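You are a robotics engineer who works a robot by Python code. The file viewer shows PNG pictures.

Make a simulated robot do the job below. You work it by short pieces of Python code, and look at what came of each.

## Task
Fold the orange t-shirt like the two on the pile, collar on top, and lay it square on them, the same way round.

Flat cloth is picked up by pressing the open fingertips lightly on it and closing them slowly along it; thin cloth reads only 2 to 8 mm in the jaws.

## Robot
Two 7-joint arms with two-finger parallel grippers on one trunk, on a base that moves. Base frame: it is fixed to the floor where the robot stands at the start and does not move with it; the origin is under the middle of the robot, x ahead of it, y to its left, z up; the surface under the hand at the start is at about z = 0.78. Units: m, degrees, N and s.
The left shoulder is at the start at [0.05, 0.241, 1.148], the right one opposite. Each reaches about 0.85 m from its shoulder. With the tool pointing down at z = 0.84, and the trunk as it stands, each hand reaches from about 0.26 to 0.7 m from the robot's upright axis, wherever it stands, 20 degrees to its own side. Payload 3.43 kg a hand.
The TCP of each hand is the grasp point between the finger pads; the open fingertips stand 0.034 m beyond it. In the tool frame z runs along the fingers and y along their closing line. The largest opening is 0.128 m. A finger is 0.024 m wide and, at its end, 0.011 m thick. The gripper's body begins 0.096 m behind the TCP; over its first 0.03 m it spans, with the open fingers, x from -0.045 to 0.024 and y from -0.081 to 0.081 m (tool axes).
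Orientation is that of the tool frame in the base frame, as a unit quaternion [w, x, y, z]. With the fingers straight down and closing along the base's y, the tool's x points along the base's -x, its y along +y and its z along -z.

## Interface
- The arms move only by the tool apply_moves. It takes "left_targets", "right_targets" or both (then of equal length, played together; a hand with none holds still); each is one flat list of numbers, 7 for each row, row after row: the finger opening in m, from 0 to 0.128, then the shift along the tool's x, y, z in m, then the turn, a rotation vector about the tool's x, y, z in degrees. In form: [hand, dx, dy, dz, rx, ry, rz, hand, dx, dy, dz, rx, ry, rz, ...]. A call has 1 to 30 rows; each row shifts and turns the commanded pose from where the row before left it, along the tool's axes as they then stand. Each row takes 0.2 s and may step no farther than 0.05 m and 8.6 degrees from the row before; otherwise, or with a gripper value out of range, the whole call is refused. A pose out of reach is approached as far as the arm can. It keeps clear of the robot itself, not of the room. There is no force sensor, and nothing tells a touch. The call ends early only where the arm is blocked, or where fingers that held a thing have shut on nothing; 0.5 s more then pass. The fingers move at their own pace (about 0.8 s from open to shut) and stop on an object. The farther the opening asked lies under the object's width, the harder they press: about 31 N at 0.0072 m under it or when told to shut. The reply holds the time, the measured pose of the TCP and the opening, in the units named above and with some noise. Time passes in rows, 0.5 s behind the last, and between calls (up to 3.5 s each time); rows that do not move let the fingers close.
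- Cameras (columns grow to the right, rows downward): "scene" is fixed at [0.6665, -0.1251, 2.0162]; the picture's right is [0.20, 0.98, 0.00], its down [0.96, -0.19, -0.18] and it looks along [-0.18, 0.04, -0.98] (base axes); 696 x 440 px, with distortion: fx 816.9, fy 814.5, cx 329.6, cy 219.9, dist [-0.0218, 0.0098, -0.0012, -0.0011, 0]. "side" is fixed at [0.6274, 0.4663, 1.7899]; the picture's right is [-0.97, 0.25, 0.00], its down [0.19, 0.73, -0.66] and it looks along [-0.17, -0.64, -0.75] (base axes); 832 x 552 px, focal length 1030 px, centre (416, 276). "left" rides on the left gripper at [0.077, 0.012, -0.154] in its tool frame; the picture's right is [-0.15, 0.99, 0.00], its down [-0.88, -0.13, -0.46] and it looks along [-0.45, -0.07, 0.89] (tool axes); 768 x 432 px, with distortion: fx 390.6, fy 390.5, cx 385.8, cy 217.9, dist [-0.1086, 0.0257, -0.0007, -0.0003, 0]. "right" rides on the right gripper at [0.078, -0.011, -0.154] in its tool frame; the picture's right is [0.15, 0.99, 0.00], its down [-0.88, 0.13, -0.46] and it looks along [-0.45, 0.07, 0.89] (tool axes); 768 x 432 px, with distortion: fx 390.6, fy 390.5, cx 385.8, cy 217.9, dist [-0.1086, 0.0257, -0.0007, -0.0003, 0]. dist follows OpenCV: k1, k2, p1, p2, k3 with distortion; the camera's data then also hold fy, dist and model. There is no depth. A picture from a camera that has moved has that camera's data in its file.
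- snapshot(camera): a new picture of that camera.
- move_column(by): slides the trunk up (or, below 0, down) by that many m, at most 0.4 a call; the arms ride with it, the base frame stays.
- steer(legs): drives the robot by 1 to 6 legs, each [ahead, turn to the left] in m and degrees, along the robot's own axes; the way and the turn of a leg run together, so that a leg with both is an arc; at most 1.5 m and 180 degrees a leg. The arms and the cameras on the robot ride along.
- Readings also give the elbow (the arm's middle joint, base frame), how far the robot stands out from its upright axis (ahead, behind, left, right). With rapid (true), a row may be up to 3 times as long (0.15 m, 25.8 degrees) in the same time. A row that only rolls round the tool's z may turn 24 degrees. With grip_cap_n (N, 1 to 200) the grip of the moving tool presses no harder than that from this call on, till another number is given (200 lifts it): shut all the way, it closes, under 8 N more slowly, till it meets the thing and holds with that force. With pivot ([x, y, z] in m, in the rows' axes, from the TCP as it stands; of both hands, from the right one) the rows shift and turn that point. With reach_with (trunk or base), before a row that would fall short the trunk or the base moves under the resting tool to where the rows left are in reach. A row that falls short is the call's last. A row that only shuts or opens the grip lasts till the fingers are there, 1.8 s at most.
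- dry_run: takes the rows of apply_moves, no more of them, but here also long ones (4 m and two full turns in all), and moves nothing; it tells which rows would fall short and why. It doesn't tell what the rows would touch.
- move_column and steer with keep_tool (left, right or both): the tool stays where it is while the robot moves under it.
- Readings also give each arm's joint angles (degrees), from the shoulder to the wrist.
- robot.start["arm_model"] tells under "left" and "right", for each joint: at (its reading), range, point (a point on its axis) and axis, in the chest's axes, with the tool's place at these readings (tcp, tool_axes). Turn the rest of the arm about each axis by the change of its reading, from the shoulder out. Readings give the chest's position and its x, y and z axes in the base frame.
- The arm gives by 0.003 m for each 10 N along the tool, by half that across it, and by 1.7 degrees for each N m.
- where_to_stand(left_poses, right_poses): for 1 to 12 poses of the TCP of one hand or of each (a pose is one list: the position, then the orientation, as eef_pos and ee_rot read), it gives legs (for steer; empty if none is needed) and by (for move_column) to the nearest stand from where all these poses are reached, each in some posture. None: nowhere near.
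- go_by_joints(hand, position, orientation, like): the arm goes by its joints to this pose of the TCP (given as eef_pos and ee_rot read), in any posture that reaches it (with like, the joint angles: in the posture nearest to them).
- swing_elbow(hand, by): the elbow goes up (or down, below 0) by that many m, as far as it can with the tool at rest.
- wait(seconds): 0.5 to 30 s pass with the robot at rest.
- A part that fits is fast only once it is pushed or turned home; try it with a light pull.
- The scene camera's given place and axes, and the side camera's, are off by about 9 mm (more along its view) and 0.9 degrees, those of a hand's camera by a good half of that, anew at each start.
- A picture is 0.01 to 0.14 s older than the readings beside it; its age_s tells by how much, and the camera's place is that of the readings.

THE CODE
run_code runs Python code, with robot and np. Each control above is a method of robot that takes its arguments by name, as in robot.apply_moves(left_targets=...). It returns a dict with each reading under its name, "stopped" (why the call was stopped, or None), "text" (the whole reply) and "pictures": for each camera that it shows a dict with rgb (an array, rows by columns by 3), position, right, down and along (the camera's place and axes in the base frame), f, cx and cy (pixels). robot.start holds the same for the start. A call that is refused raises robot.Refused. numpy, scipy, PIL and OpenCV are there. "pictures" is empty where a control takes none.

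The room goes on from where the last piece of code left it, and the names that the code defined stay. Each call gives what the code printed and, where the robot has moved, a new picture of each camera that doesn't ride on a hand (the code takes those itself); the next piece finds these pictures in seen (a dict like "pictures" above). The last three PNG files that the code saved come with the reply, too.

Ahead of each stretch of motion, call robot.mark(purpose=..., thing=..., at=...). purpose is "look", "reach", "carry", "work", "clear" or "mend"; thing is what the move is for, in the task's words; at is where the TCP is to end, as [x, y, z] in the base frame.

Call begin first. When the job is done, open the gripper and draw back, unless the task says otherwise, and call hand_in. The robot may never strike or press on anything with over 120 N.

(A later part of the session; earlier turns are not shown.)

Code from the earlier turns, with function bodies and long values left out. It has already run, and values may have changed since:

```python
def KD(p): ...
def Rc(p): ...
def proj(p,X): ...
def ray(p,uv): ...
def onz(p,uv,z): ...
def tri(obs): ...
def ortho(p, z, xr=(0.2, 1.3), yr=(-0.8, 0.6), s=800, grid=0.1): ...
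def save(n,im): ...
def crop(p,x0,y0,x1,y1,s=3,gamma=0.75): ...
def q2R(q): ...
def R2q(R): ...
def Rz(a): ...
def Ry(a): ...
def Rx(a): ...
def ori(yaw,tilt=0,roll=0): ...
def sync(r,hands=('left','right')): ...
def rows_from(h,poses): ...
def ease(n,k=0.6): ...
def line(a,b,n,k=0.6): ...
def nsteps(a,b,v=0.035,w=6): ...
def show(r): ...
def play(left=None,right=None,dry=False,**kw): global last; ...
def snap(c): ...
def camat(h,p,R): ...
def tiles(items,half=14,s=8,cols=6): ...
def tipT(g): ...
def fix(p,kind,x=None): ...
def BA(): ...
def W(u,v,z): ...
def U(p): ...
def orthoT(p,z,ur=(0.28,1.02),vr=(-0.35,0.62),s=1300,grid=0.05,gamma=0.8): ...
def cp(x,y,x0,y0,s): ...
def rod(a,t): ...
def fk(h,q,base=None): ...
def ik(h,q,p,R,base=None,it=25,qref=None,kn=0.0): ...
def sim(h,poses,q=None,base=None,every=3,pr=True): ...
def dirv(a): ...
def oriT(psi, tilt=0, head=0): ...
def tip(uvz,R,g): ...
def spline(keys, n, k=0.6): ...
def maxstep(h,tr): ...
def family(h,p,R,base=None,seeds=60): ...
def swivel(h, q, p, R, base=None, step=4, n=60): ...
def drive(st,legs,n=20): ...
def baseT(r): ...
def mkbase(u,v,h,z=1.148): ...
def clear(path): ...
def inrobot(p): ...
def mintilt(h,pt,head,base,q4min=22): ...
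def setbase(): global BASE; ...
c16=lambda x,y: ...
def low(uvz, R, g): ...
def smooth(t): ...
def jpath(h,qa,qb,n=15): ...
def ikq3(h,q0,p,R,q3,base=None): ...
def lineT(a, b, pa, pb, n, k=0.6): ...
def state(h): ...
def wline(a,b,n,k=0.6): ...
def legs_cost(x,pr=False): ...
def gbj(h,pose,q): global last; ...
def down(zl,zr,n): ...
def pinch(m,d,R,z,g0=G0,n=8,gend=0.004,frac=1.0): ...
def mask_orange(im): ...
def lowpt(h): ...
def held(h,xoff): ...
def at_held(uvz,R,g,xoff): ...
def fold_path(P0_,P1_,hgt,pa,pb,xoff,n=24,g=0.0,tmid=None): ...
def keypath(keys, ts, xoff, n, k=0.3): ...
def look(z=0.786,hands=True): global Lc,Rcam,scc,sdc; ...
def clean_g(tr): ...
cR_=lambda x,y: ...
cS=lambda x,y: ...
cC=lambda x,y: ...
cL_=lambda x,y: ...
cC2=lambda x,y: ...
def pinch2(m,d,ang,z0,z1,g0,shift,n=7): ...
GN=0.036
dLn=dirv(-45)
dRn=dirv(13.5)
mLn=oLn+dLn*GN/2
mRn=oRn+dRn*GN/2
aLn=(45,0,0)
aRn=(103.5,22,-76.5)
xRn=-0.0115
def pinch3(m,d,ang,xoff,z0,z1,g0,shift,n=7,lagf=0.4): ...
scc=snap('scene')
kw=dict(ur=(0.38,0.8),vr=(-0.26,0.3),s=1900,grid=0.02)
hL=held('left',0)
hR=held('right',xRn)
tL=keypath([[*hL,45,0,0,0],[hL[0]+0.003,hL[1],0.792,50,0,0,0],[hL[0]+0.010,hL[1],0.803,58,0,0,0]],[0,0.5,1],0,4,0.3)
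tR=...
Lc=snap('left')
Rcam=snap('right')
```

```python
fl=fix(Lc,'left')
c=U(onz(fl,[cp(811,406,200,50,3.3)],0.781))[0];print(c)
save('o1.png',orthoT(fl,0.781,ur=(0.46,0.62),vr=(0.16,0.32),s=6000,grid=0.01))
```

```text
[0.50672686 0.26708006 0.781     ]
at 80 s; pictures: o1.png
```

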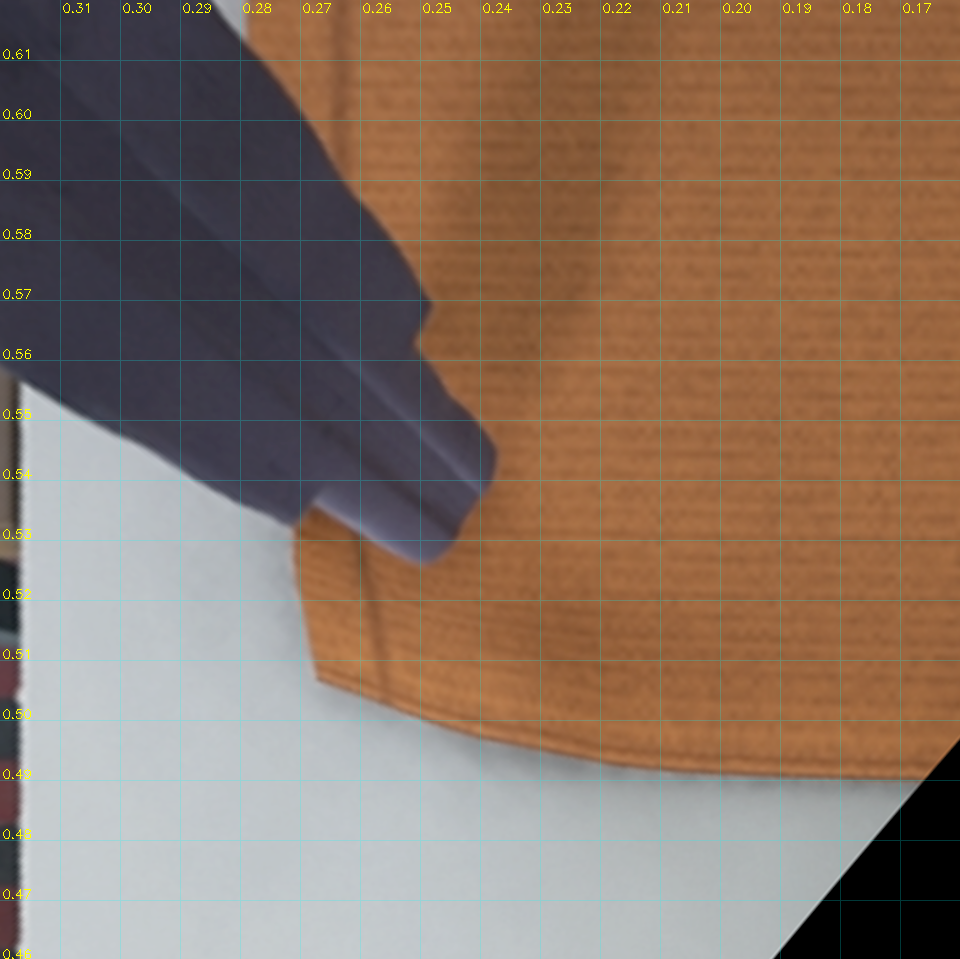

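```python
G2=0.046;dLn=dirv(-55);oLn=np.array([0.5135,0.2595,0]);mLn=oLn+dLn*G2/2;aLn=(35,0,0)
hL=held('left',0)
tL=keypath([[*hL,58,0,0,0.0],[mLn[0]+0.002,mLn[1]+0.001,0.802,42,0,0,G2],[mLn[0],mLn[1],0.795,35,0,0,G2],[mLn[0],mLn[1],0.7802,35,0,0,G2]],[0,0.35,0.65,1],0,7,0.2)
tL=[(p,R,G2 if i>0 else 0.03) for i,(p,R,g) in enumerate(tL)]
tL+=pinch3(mLn,dLn,aLn,0,0.7802,0.7805,G2,0.020,n=8)
print(maxstep('left',tL))
robot.mark(purpose="mend",thing="near hem corner of the orange t-shirt",at=tL[-1][0].tolist())
r=play(left=tL)
Lc=snap('left');save('l.png',crop(Lc,200,50,560,330,3.3,0.8))
```

```text
(np.float64(0.006), np.float64(6.7))
t 83.5 stopped None base [0.132, 0.0856, -10.6] chest [0.1301, 0.0848, 1.1461]
  left [0.5825 0.0412 0.817 ] err mm [0.9 0.3 2.5] deg [ 0.2 -0.3  0. ] gap 0.0033 q [91.6, 15.7, -109.1, 90.2, -88.8, 71.5, -78.8] elb [0.535, 0.321, 1.148]
  right [ 0.4026 -0.2282  0.8484] err mm [-0.6  0.   0.5] deg [-0.1 -0.2  0. ] gap 0.0019 q [83.4, 49.7, -100.4, 131.9, 71.7, -102.1, -10.6] elb [0.304, -0.421, 1.118]
at 84 s; pictures: scene, side, l.png
```

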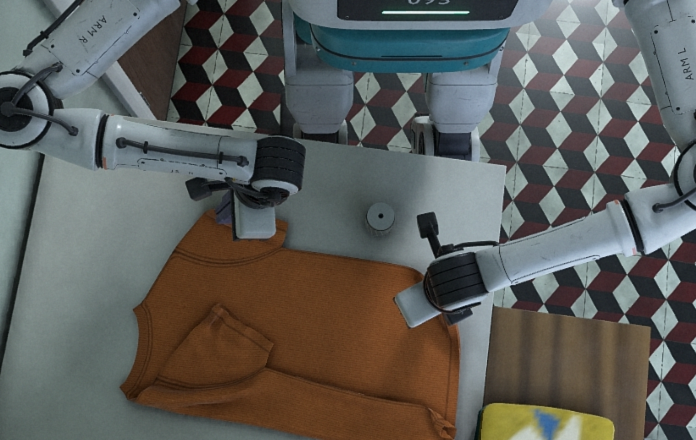

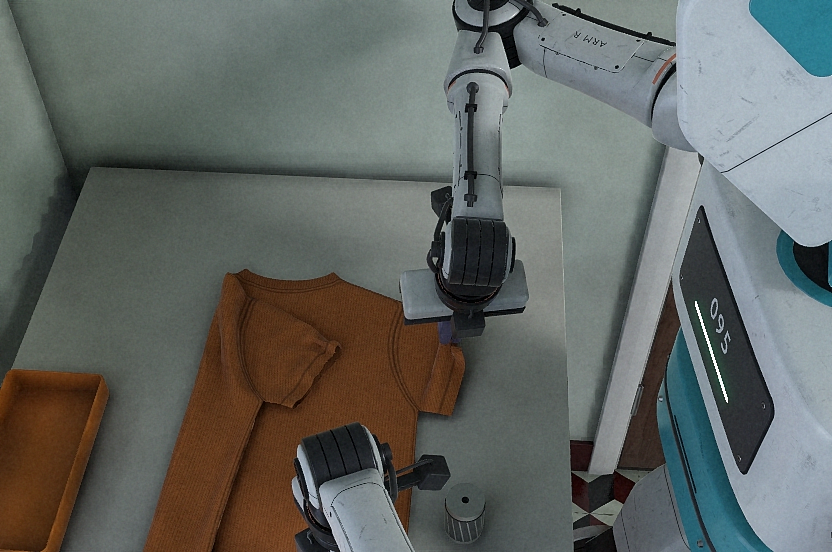

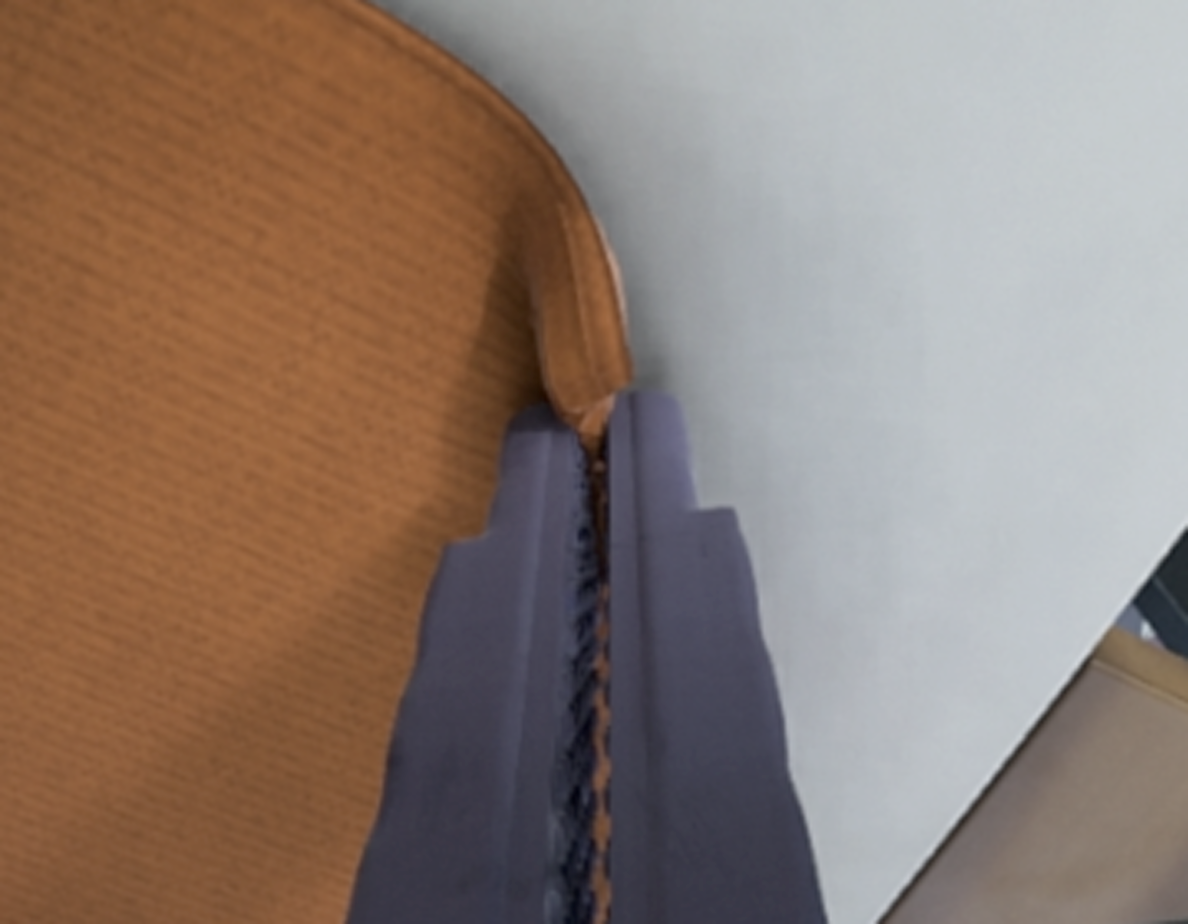

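```python
scc=seen['scene'];sdc=seen['side']
save('o1.png',orthoT(fix(scc,'scene'),0.783,**kw));save('o2.png',orthoT(fix(sdc,'side'),0.783,**kw))
print(held('left',0),held('right',xRn))
```

```text
[0.53816379 0.22427646 0.7805    ] [ 0.45556058 -0.08906286  0.812     ]
at 84 s; pictures: o1.png, o2.png
```

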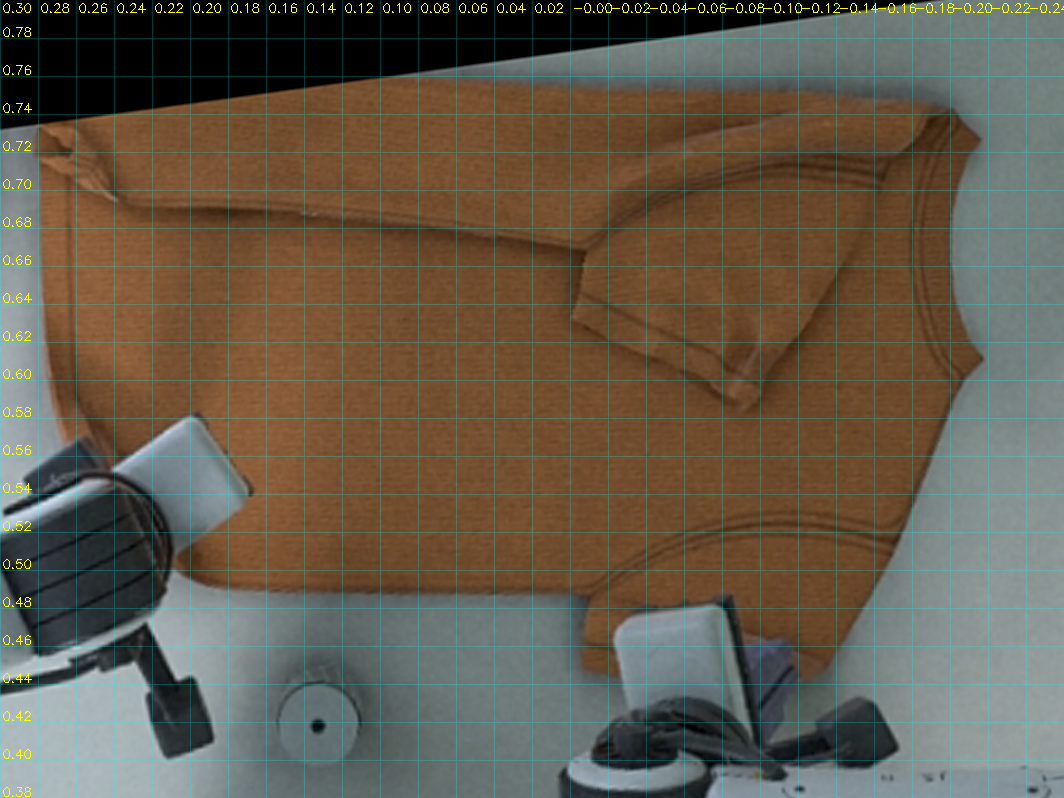

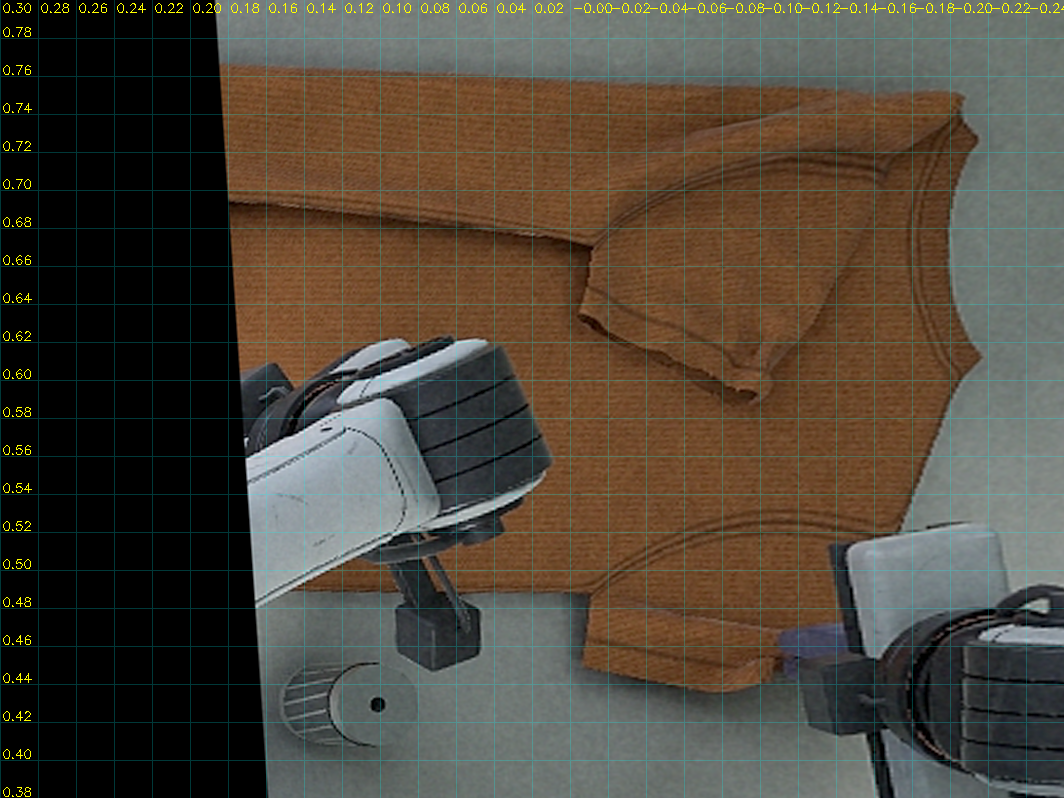

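```python
hL=held('left',0);hR=held('right',xRn);hL[2]=0.783
ts=[0,0.25,0.5,0.75,1]
kL=[[*hL,35,0,0,0],[0.553,0.224,0.803,58,2,230,0],[0.572,0.223,0.814,88,8,230,0],[0.589,0.222,0.808,116,15,230,0],[0.604,0.222,0.798,138,22,230,0]]
kR=[[*hR,102,21,-76.5,0],[0.505,-0.088,0.858,97,19,-85,0],[0.562,-0.087,0.893,90,17,-105,0],[0.613,-0.087,0.860,84,17,-135,0],[0.660,-0.087,0.815,78,18,-160,0]]
tL=keypath(kL,ts,0,20,0.3);tR=keypath(kR,ts,xRn,20,0.3)
print(maxstep('left',tL),maxstep('right',tR))
oL=sim('left',tL,every=10);oR=sim('right',tR,every=4)
r=play(left=tL,right=tR,dry=True)
if 'every row' in r['text'] and min(U(x[2][3])[1] for x in oR)>-0.33:
    robot.mark(purpose="work",thing="fold the near side of the orange t-shirt in",at=tR[-1][0].tolist())
    r=play(left=tL,right=tR)
    kw2=dict(ur=(0.47,0.82),vr=(-0.26,0.3),s=1900,grid=0.02);look(0.786)
```

```text
(np.float64(0.006), np.float64(7.4)) (np.float64(0.017), np.float64(2.4))
l 9 tcp [0.575 0.227 0.848] q [  92.   15. -105.   77.  -77.   75.  -41.] elb [0.4  0.47 1.15] wr [0.6  0.25 1.08] 
l 19 tcp [0.612 0.232 0.83 ] q [  85.    9. -103.   50.  -63.   80.  -14.] elb [0.41 0.44 1.12] wr [0.67 0.3  1.05] 
r 3 tcp [ 0.488 -0.088  0.88 ] q [  87.   50.  -96.  125.   78. -103.  -16.] elb [ 0.42 -0.3   1.14] wr [ 0.48 -0.01  1.1 ] 
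r 7 tcp [ 0.537 -0.088  0.918] q [  91.   48.  -92.  112.   86. -106.  -22.] elb [ 0.43 -0.29  1.15] wr [ 0.54 -0.02  1.14] 
r 11 tcp [ 0.591 -0.09   0.918] q [  91.   43.  -91.   93.   89. -106.  -30.] elb [ 0.45 -0.27  1.15] wr [ 0.62 -0.03  1.14] 
r 15 tcp [ 0.636 -0.092  0.882] q [  87.   37.  -92.   72.   91. -103.  -38.] elb [ 0.46 -0.24  1.13] wr [ 0.69 -0.05  1.11] 
r 19 tcp [ 0.668 -0.095  0.849] q [  83.   30.  -92.   54.   92. -100.  -46.] elb [ 0.47 -0.21  1.11] wr [ 0.74 -0.07  1.07] 
every row is in reach
t 88.0 stopped None base [0.132, 0.0856, -10.6] chest [0.1306, 0.0846, 1.1477]
  left [0.6544 0.0242 0.8283] err mm [ 0.3 -0.2 -1.2] deg [-0.  -0.1 -0.1] gap 0.0033 q [84.3, 9.4, -101.2, 50.0, -64.5, 80.7, -13.6] elb [0.532, 0.286, 1.113]
  right [ 0.6021 -0.302   0.8498] err mm [-0.6  0.6  0.6] deg [-0.  -0.5 -0.1] gap 0.0019 q [84.4, 30.7, -94.1, 54.7, 93.8, -98.6, -45.7] elb [0.38, -0.351, 1.119]
at 88 s; pictures: scene, side, o1.png, l.png, r.png
```

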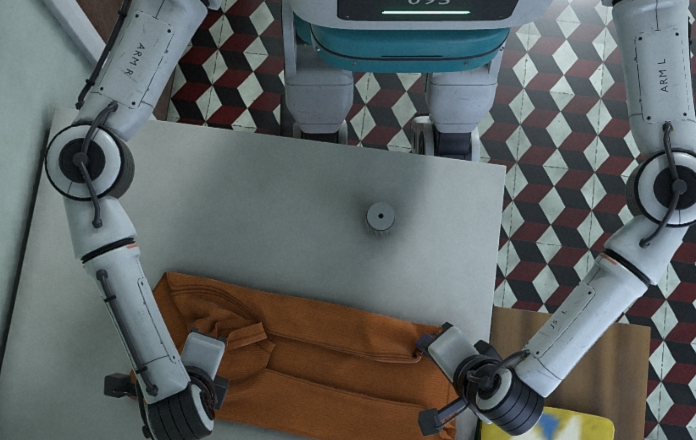

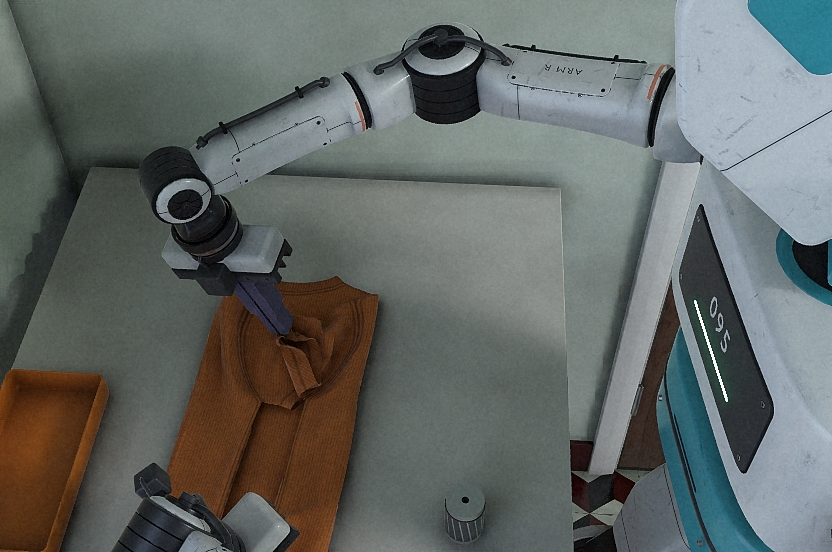

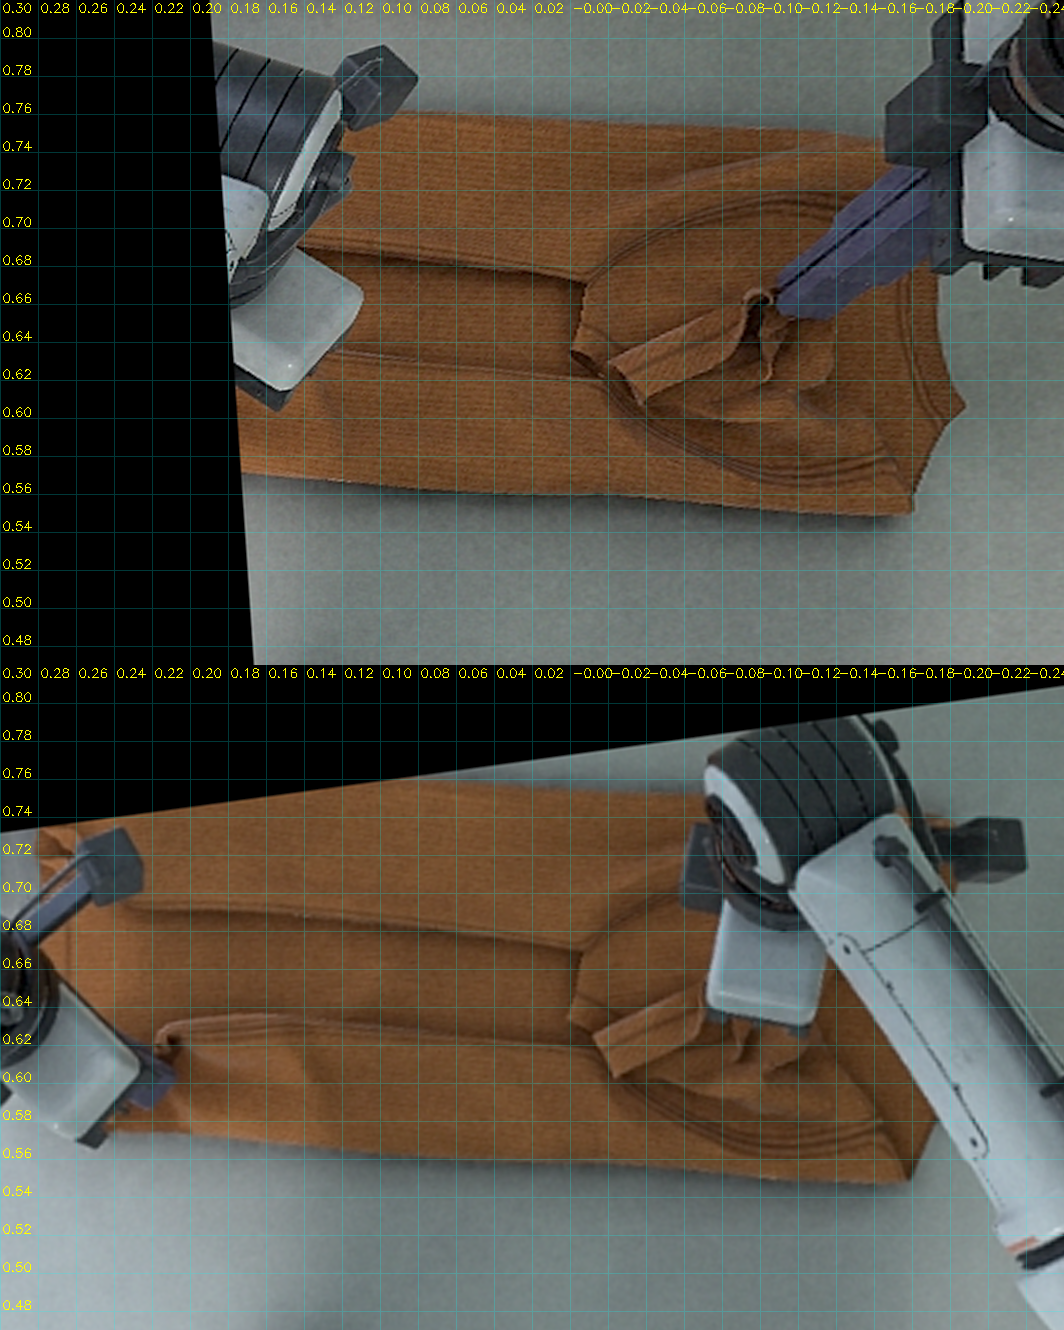

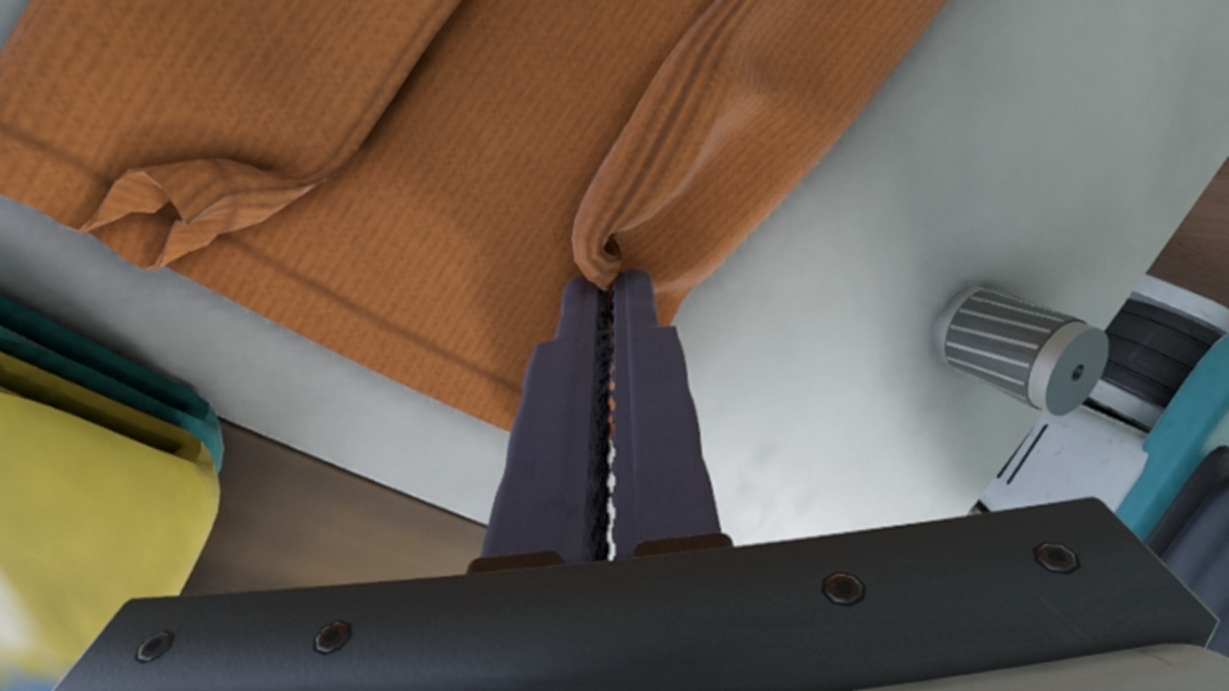

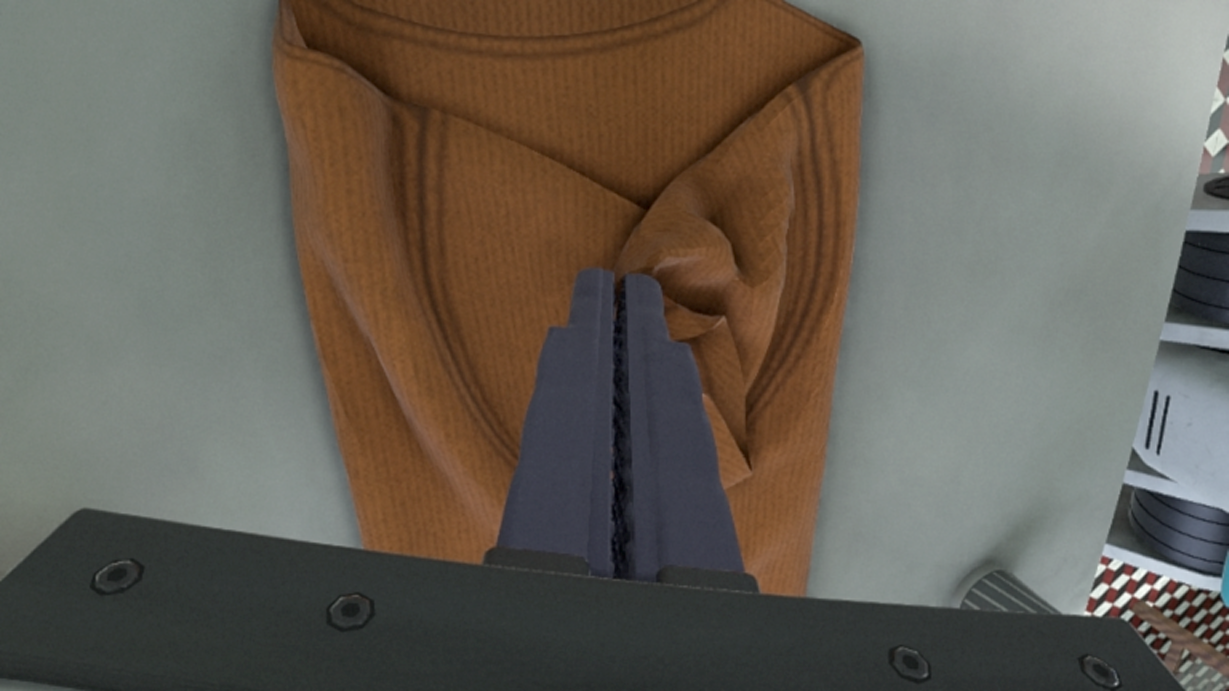

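```python
hL=held('left',0);hR=held('right',xRn)
tL=keypath([[*hL,138,22,230,0],[0.611,0.236,0.799,138,24,230,0]],[0,1],0,4,0.3)
tR=keypath([[*hR,78,18,-160,0],[0.686,-0.084,0.813,78,16,-160,0]],[0,1],xRn,4,0.3)
oR=sim('right',tR,every=4);oL=sim('left',tL,every=4)
r=play(left=tL,right=tR);look(0.786)
```

```text
r 3 tcp [ 0.693 -0.092  0.847] q [ 84.  26. -94.  44.  93. -98. -51.] elb [ 0.48 -0.19  1.12] wr [ 0.75 -0.07  1.07] 
l 3 tcp [0.62  0.247 0.83 ] q [  83.    9. -100.   44.  -63.   84.  -18.] elb [0.41 0.44 1.11] wr [0.68 0.32 1.05] 
t 89.6 stopped None base [0.132, 0.0856, -10.6] chest [0.1306, 0.0844, 1.1476]
  left [0.6663 0.0357 0.8288] err mm [ 0.1 -0.3 -1.3] deg [ 0.4 -0.2 -0.1] gap 0.0033 q [83.5, 8.7, -100.4, 44.3, -63.2, 83.5, -18.1] elb [0.531, 0.283, 1.109]
  right [ 0.6265 -0.3082  0.8485] err mm [-0.6 -0.1  1.1] deg [-0.3 -0.2  0.1] gap 0.0019 q [84.2, 26.3, -93.6, 45.5, 92.4, -97.6, -50.6] elb [0.394, -0.331, 1.117]
at 90 s; pictures: scene, side, o1.png, l.png, r.png
```

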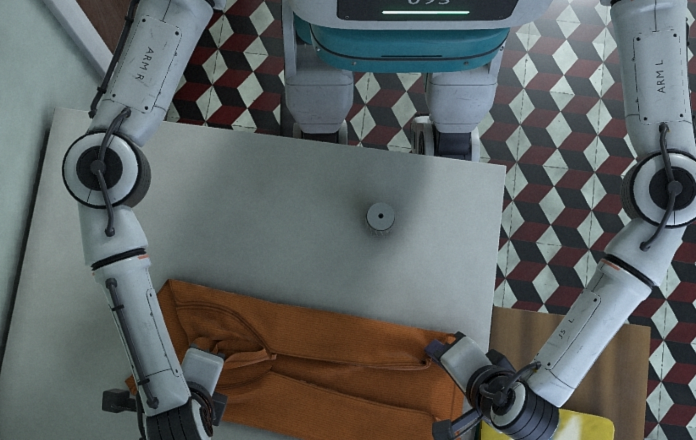

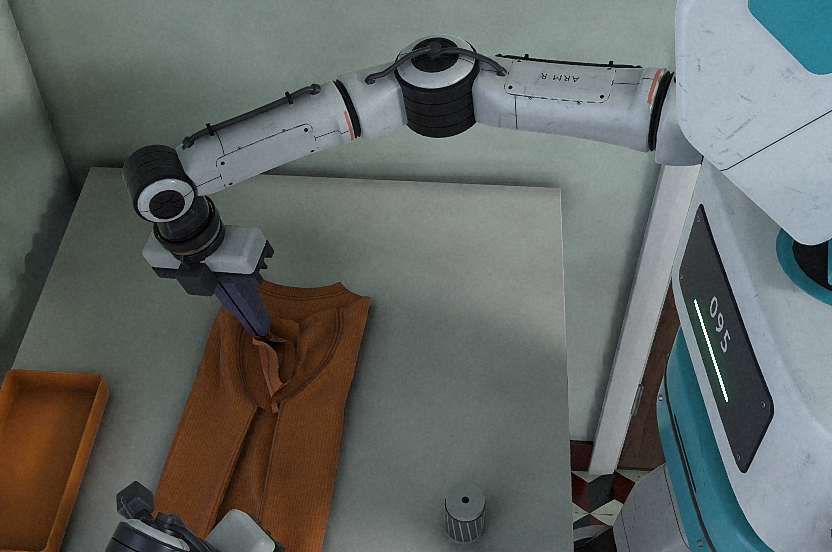

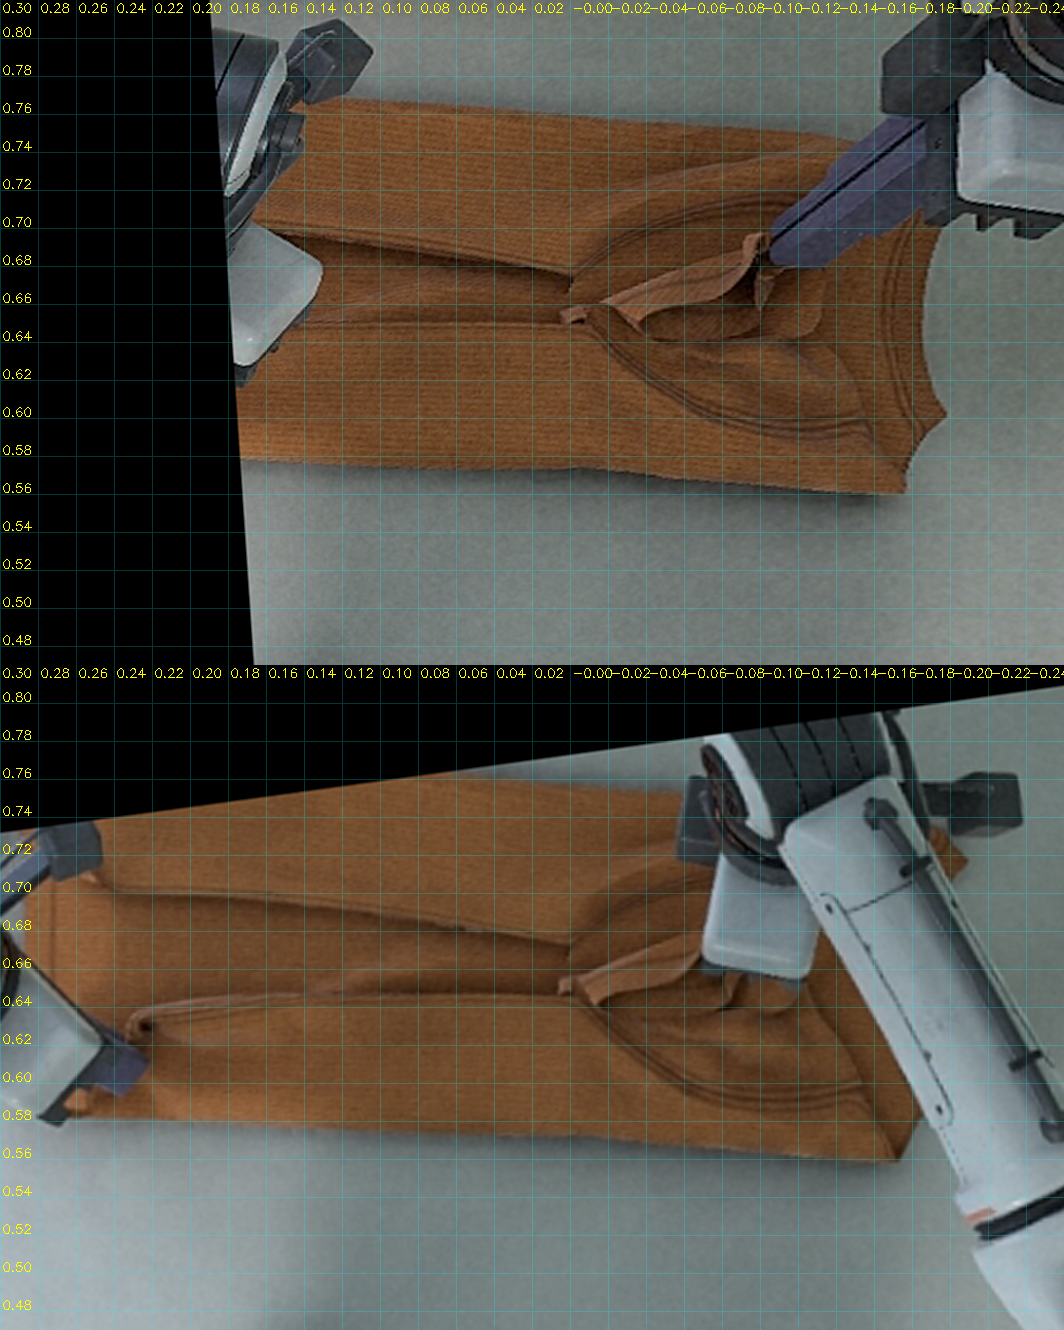

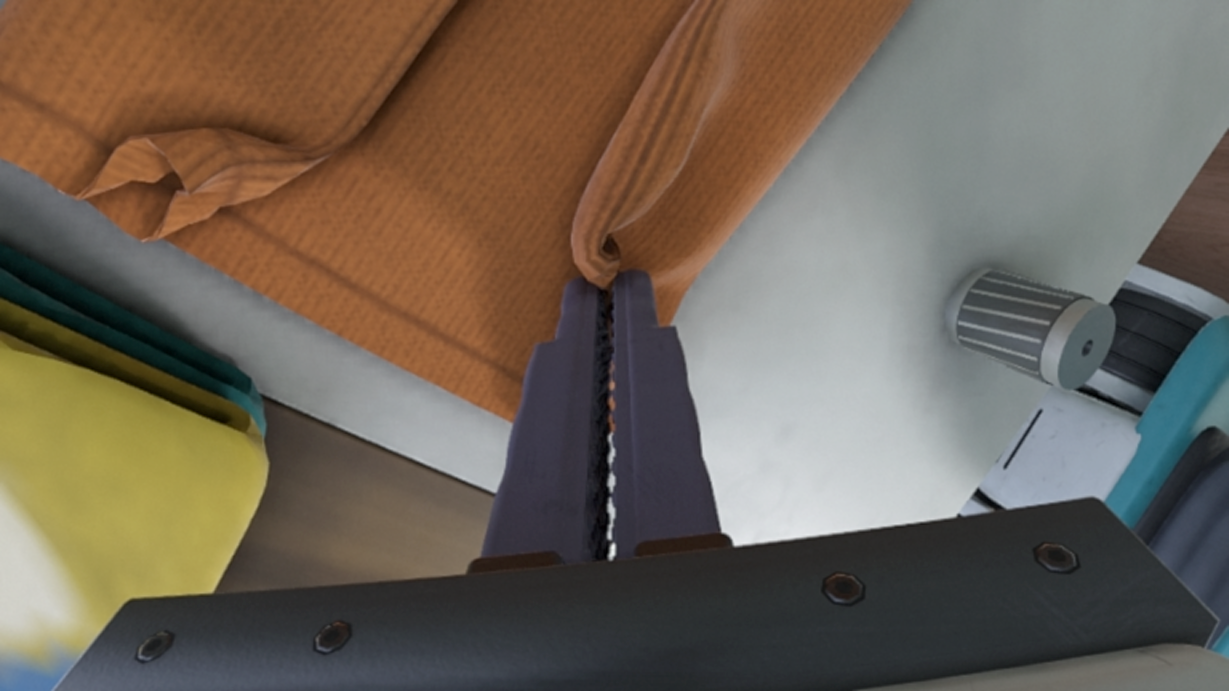

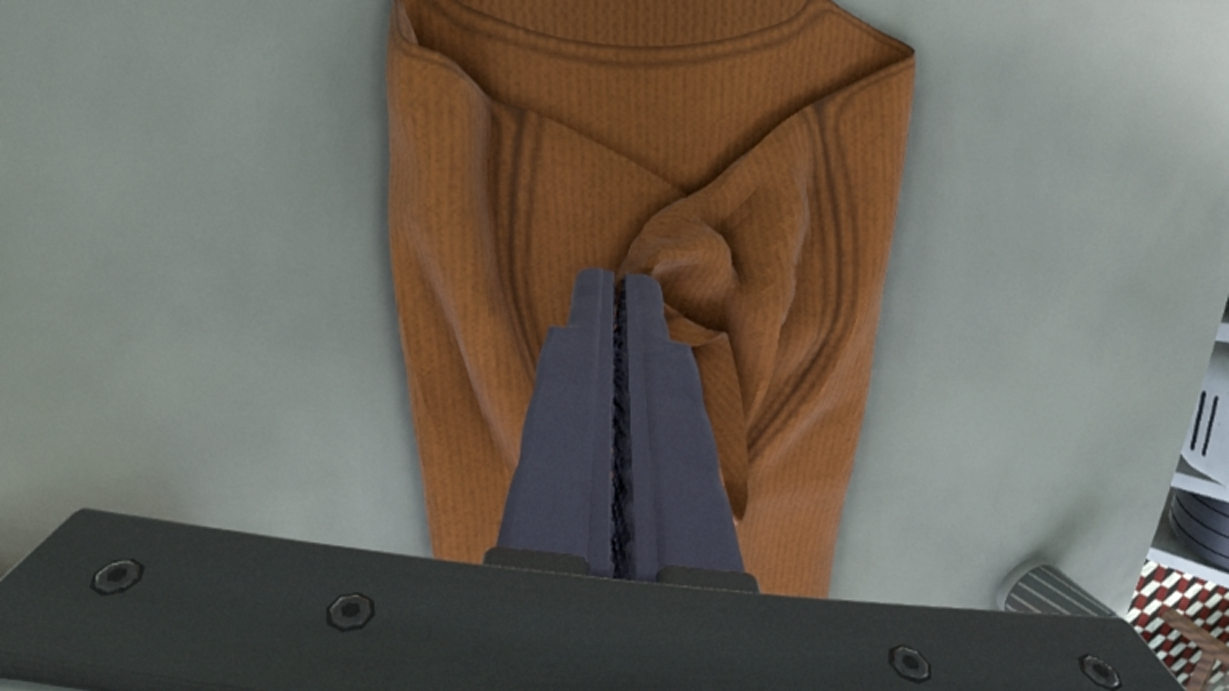

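```python
hL=held('left',0);hR=held('right',xRn)
RL_=oriT(138,24,230);dl=dirv(48);dr=dirv(-12)
tL=[at_held(hL+dl*s+[0,0,z],oriT(138,t,230),g,0) for s,z,g,t in [(0.001,0.002,0.016,24),(0.006,0.005,0.028,23),(0.012,0.009,0.036,22),(0.016,0.018,0.036,20),(0.018,0.04,0.036,17),(0.018,0.065,0.036,14)]]
tR=[at_held(hR+dr*s+[0,0,z],oriT(78,t,-160),g,xRn) for s,z,g,t in [(0.001,0.001,0.016,16),(0.007,0.003,0.028,14),(0.013,0.006,0.036,12),(0.016,0.015,0.036,10),(0.016,0.036,0.036,8),(0.014,0.06,0.036,6)]]
oR=sim('right',tR,every=6);oL=sim('left',tL,every=6)
robot.mark(purpose="clear",thing="near side of the orange t-shirt",at=tR[-1][0].tolist())
r=play(left=tL,right=tR);look(0.786)
```

```text
r 5 tcp [ 0.701 -0.097  0.907] q [ 90.  36. -91.  62.  92. -95. -44.] elb [ 0.46 -0.24  1.15] wr [ 0.72 -0.09  1.14] 
l 5 tcp [0.628 0.256 0.897] q [  93.   12. -102.   56.  -67.   84.   -8.] elb [0.41 0.46 1.16] wr [0.66 0.3  1.13] 
t 91.5 stopped None base [0.132, 0.0856, -10.6] chest [0.1309, 0.0845, 1.1468]
  left [0.678  0.0423 0.8953] err mm [ 0.9  0.4 -1.7] deg [ 0.1 -0.1  0.1] gap 0.0363 q [94.4, 11.7, -104.3, 56.1, -65.0, 82.9, -8.8] elb [0.534, 0.299, 1.166]
  right [ 0.6334 -0.3153  0.9085] err mm [0.2 0.1 1. ] deg [-0.  -0.2 -0. ] gap 0.0359 q [91.0, 36.1, -92.6, 62.0, 93.0, -94.2, -44.2] elb [0.363, -0.374, 1.15]
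at 92 s; pictures: scene, side, o1.png, l.png, r.png
```

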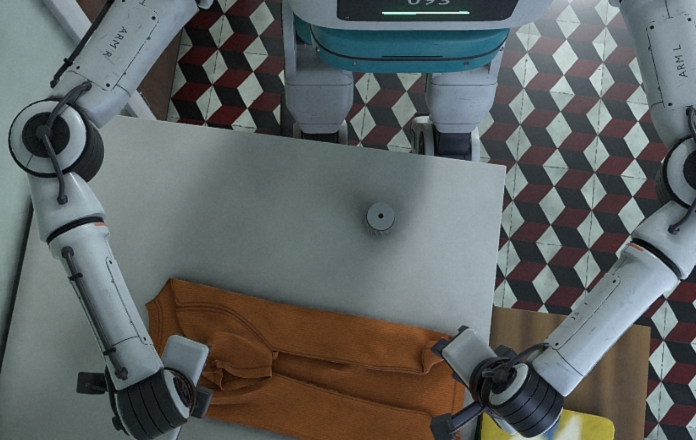

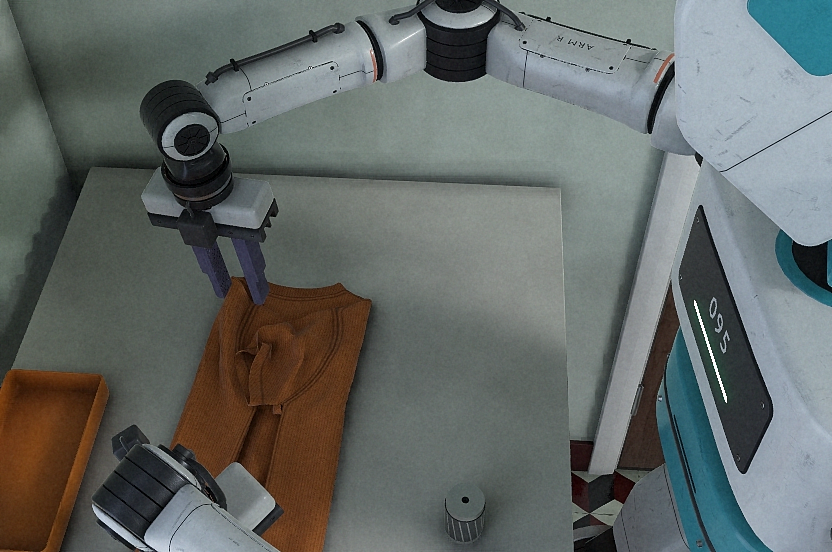

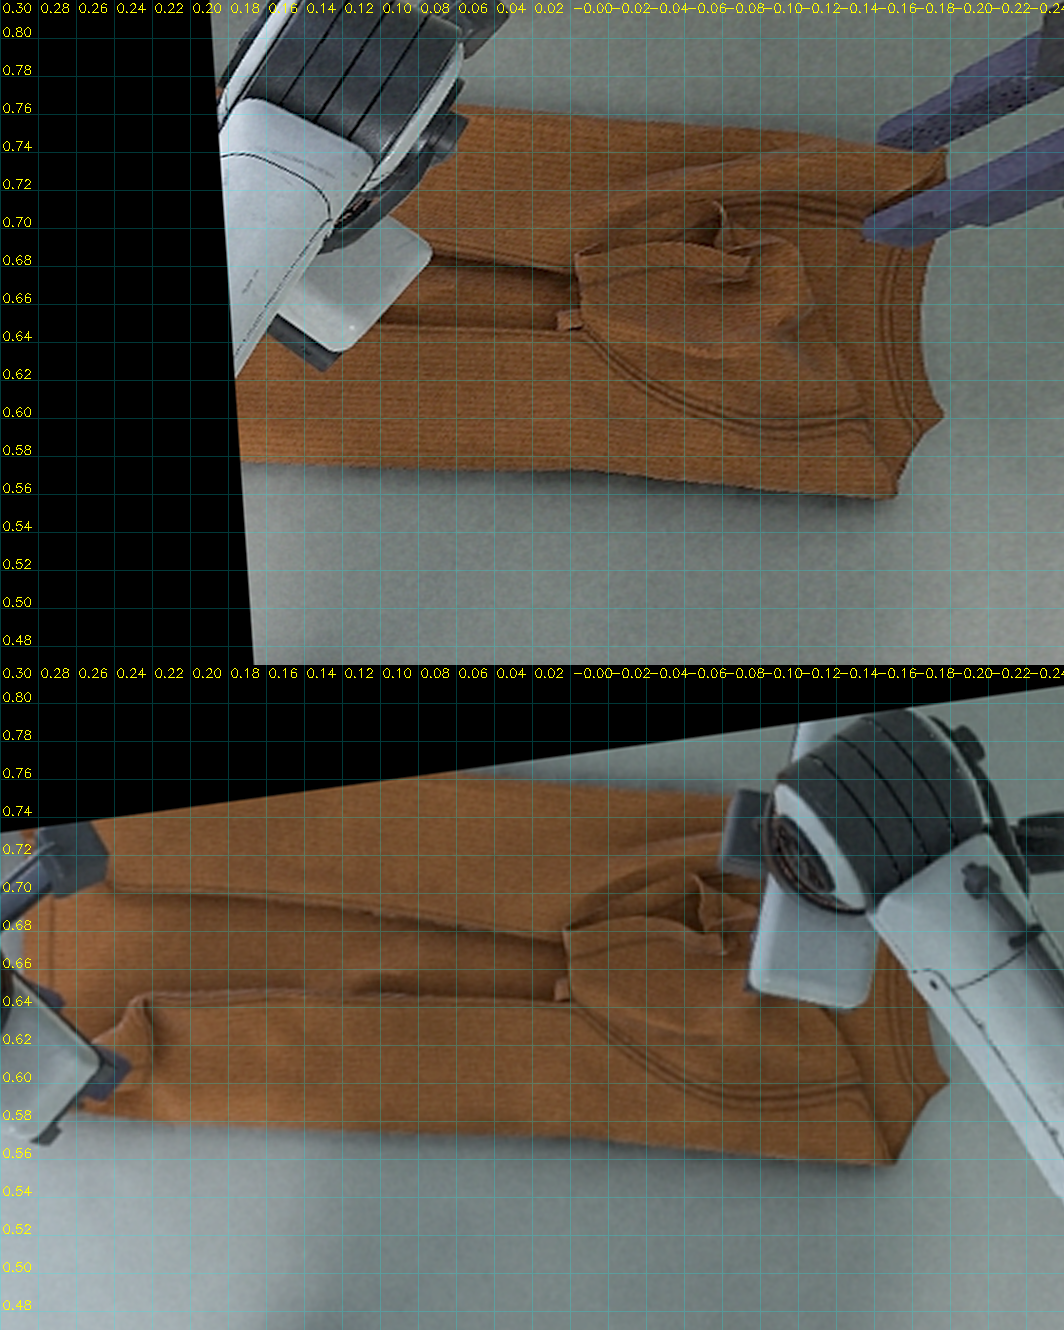

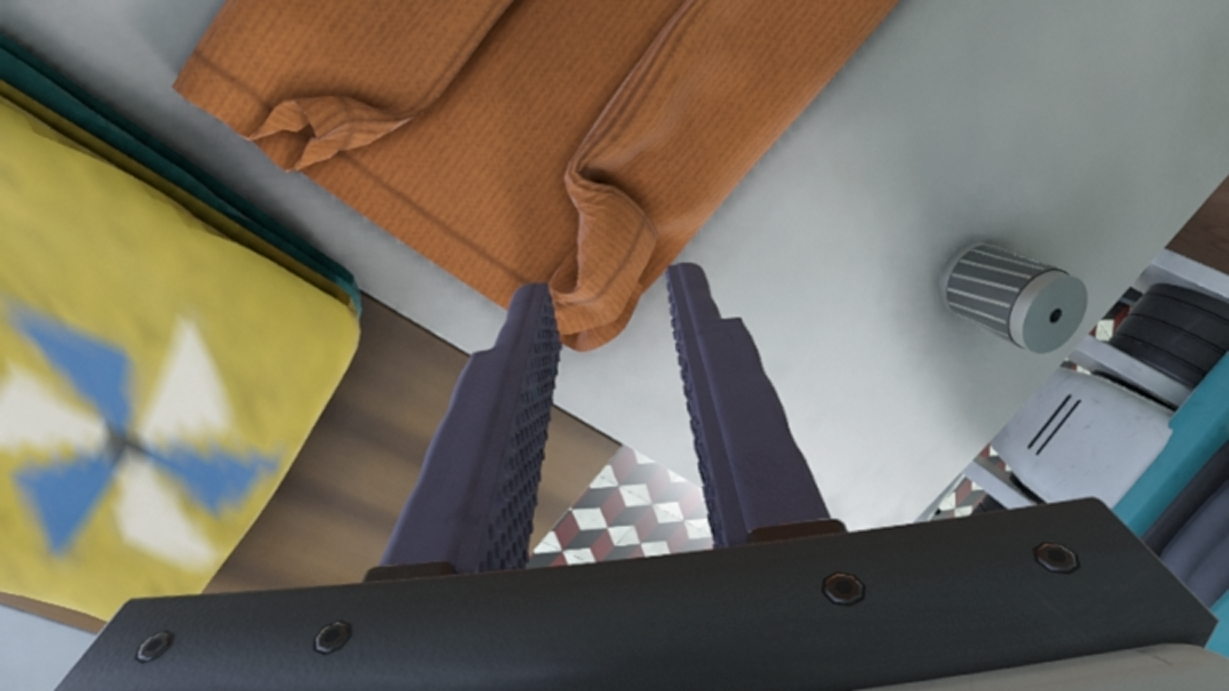

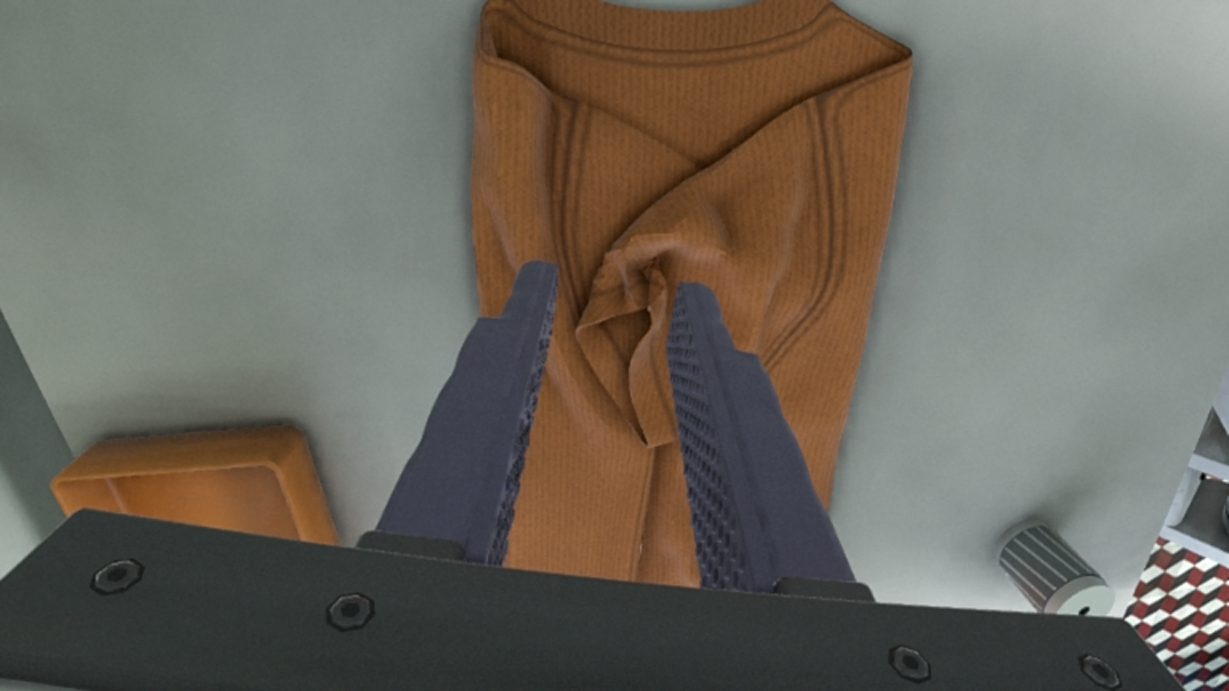

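```python
kw2=dict(ur=(0.50,0.86),vr=(-0.26,0.36),s=1700,grid=0.02)
look(0.79)
```

```text
at 92 s; pictures: o1.png, l.png, r.png
```

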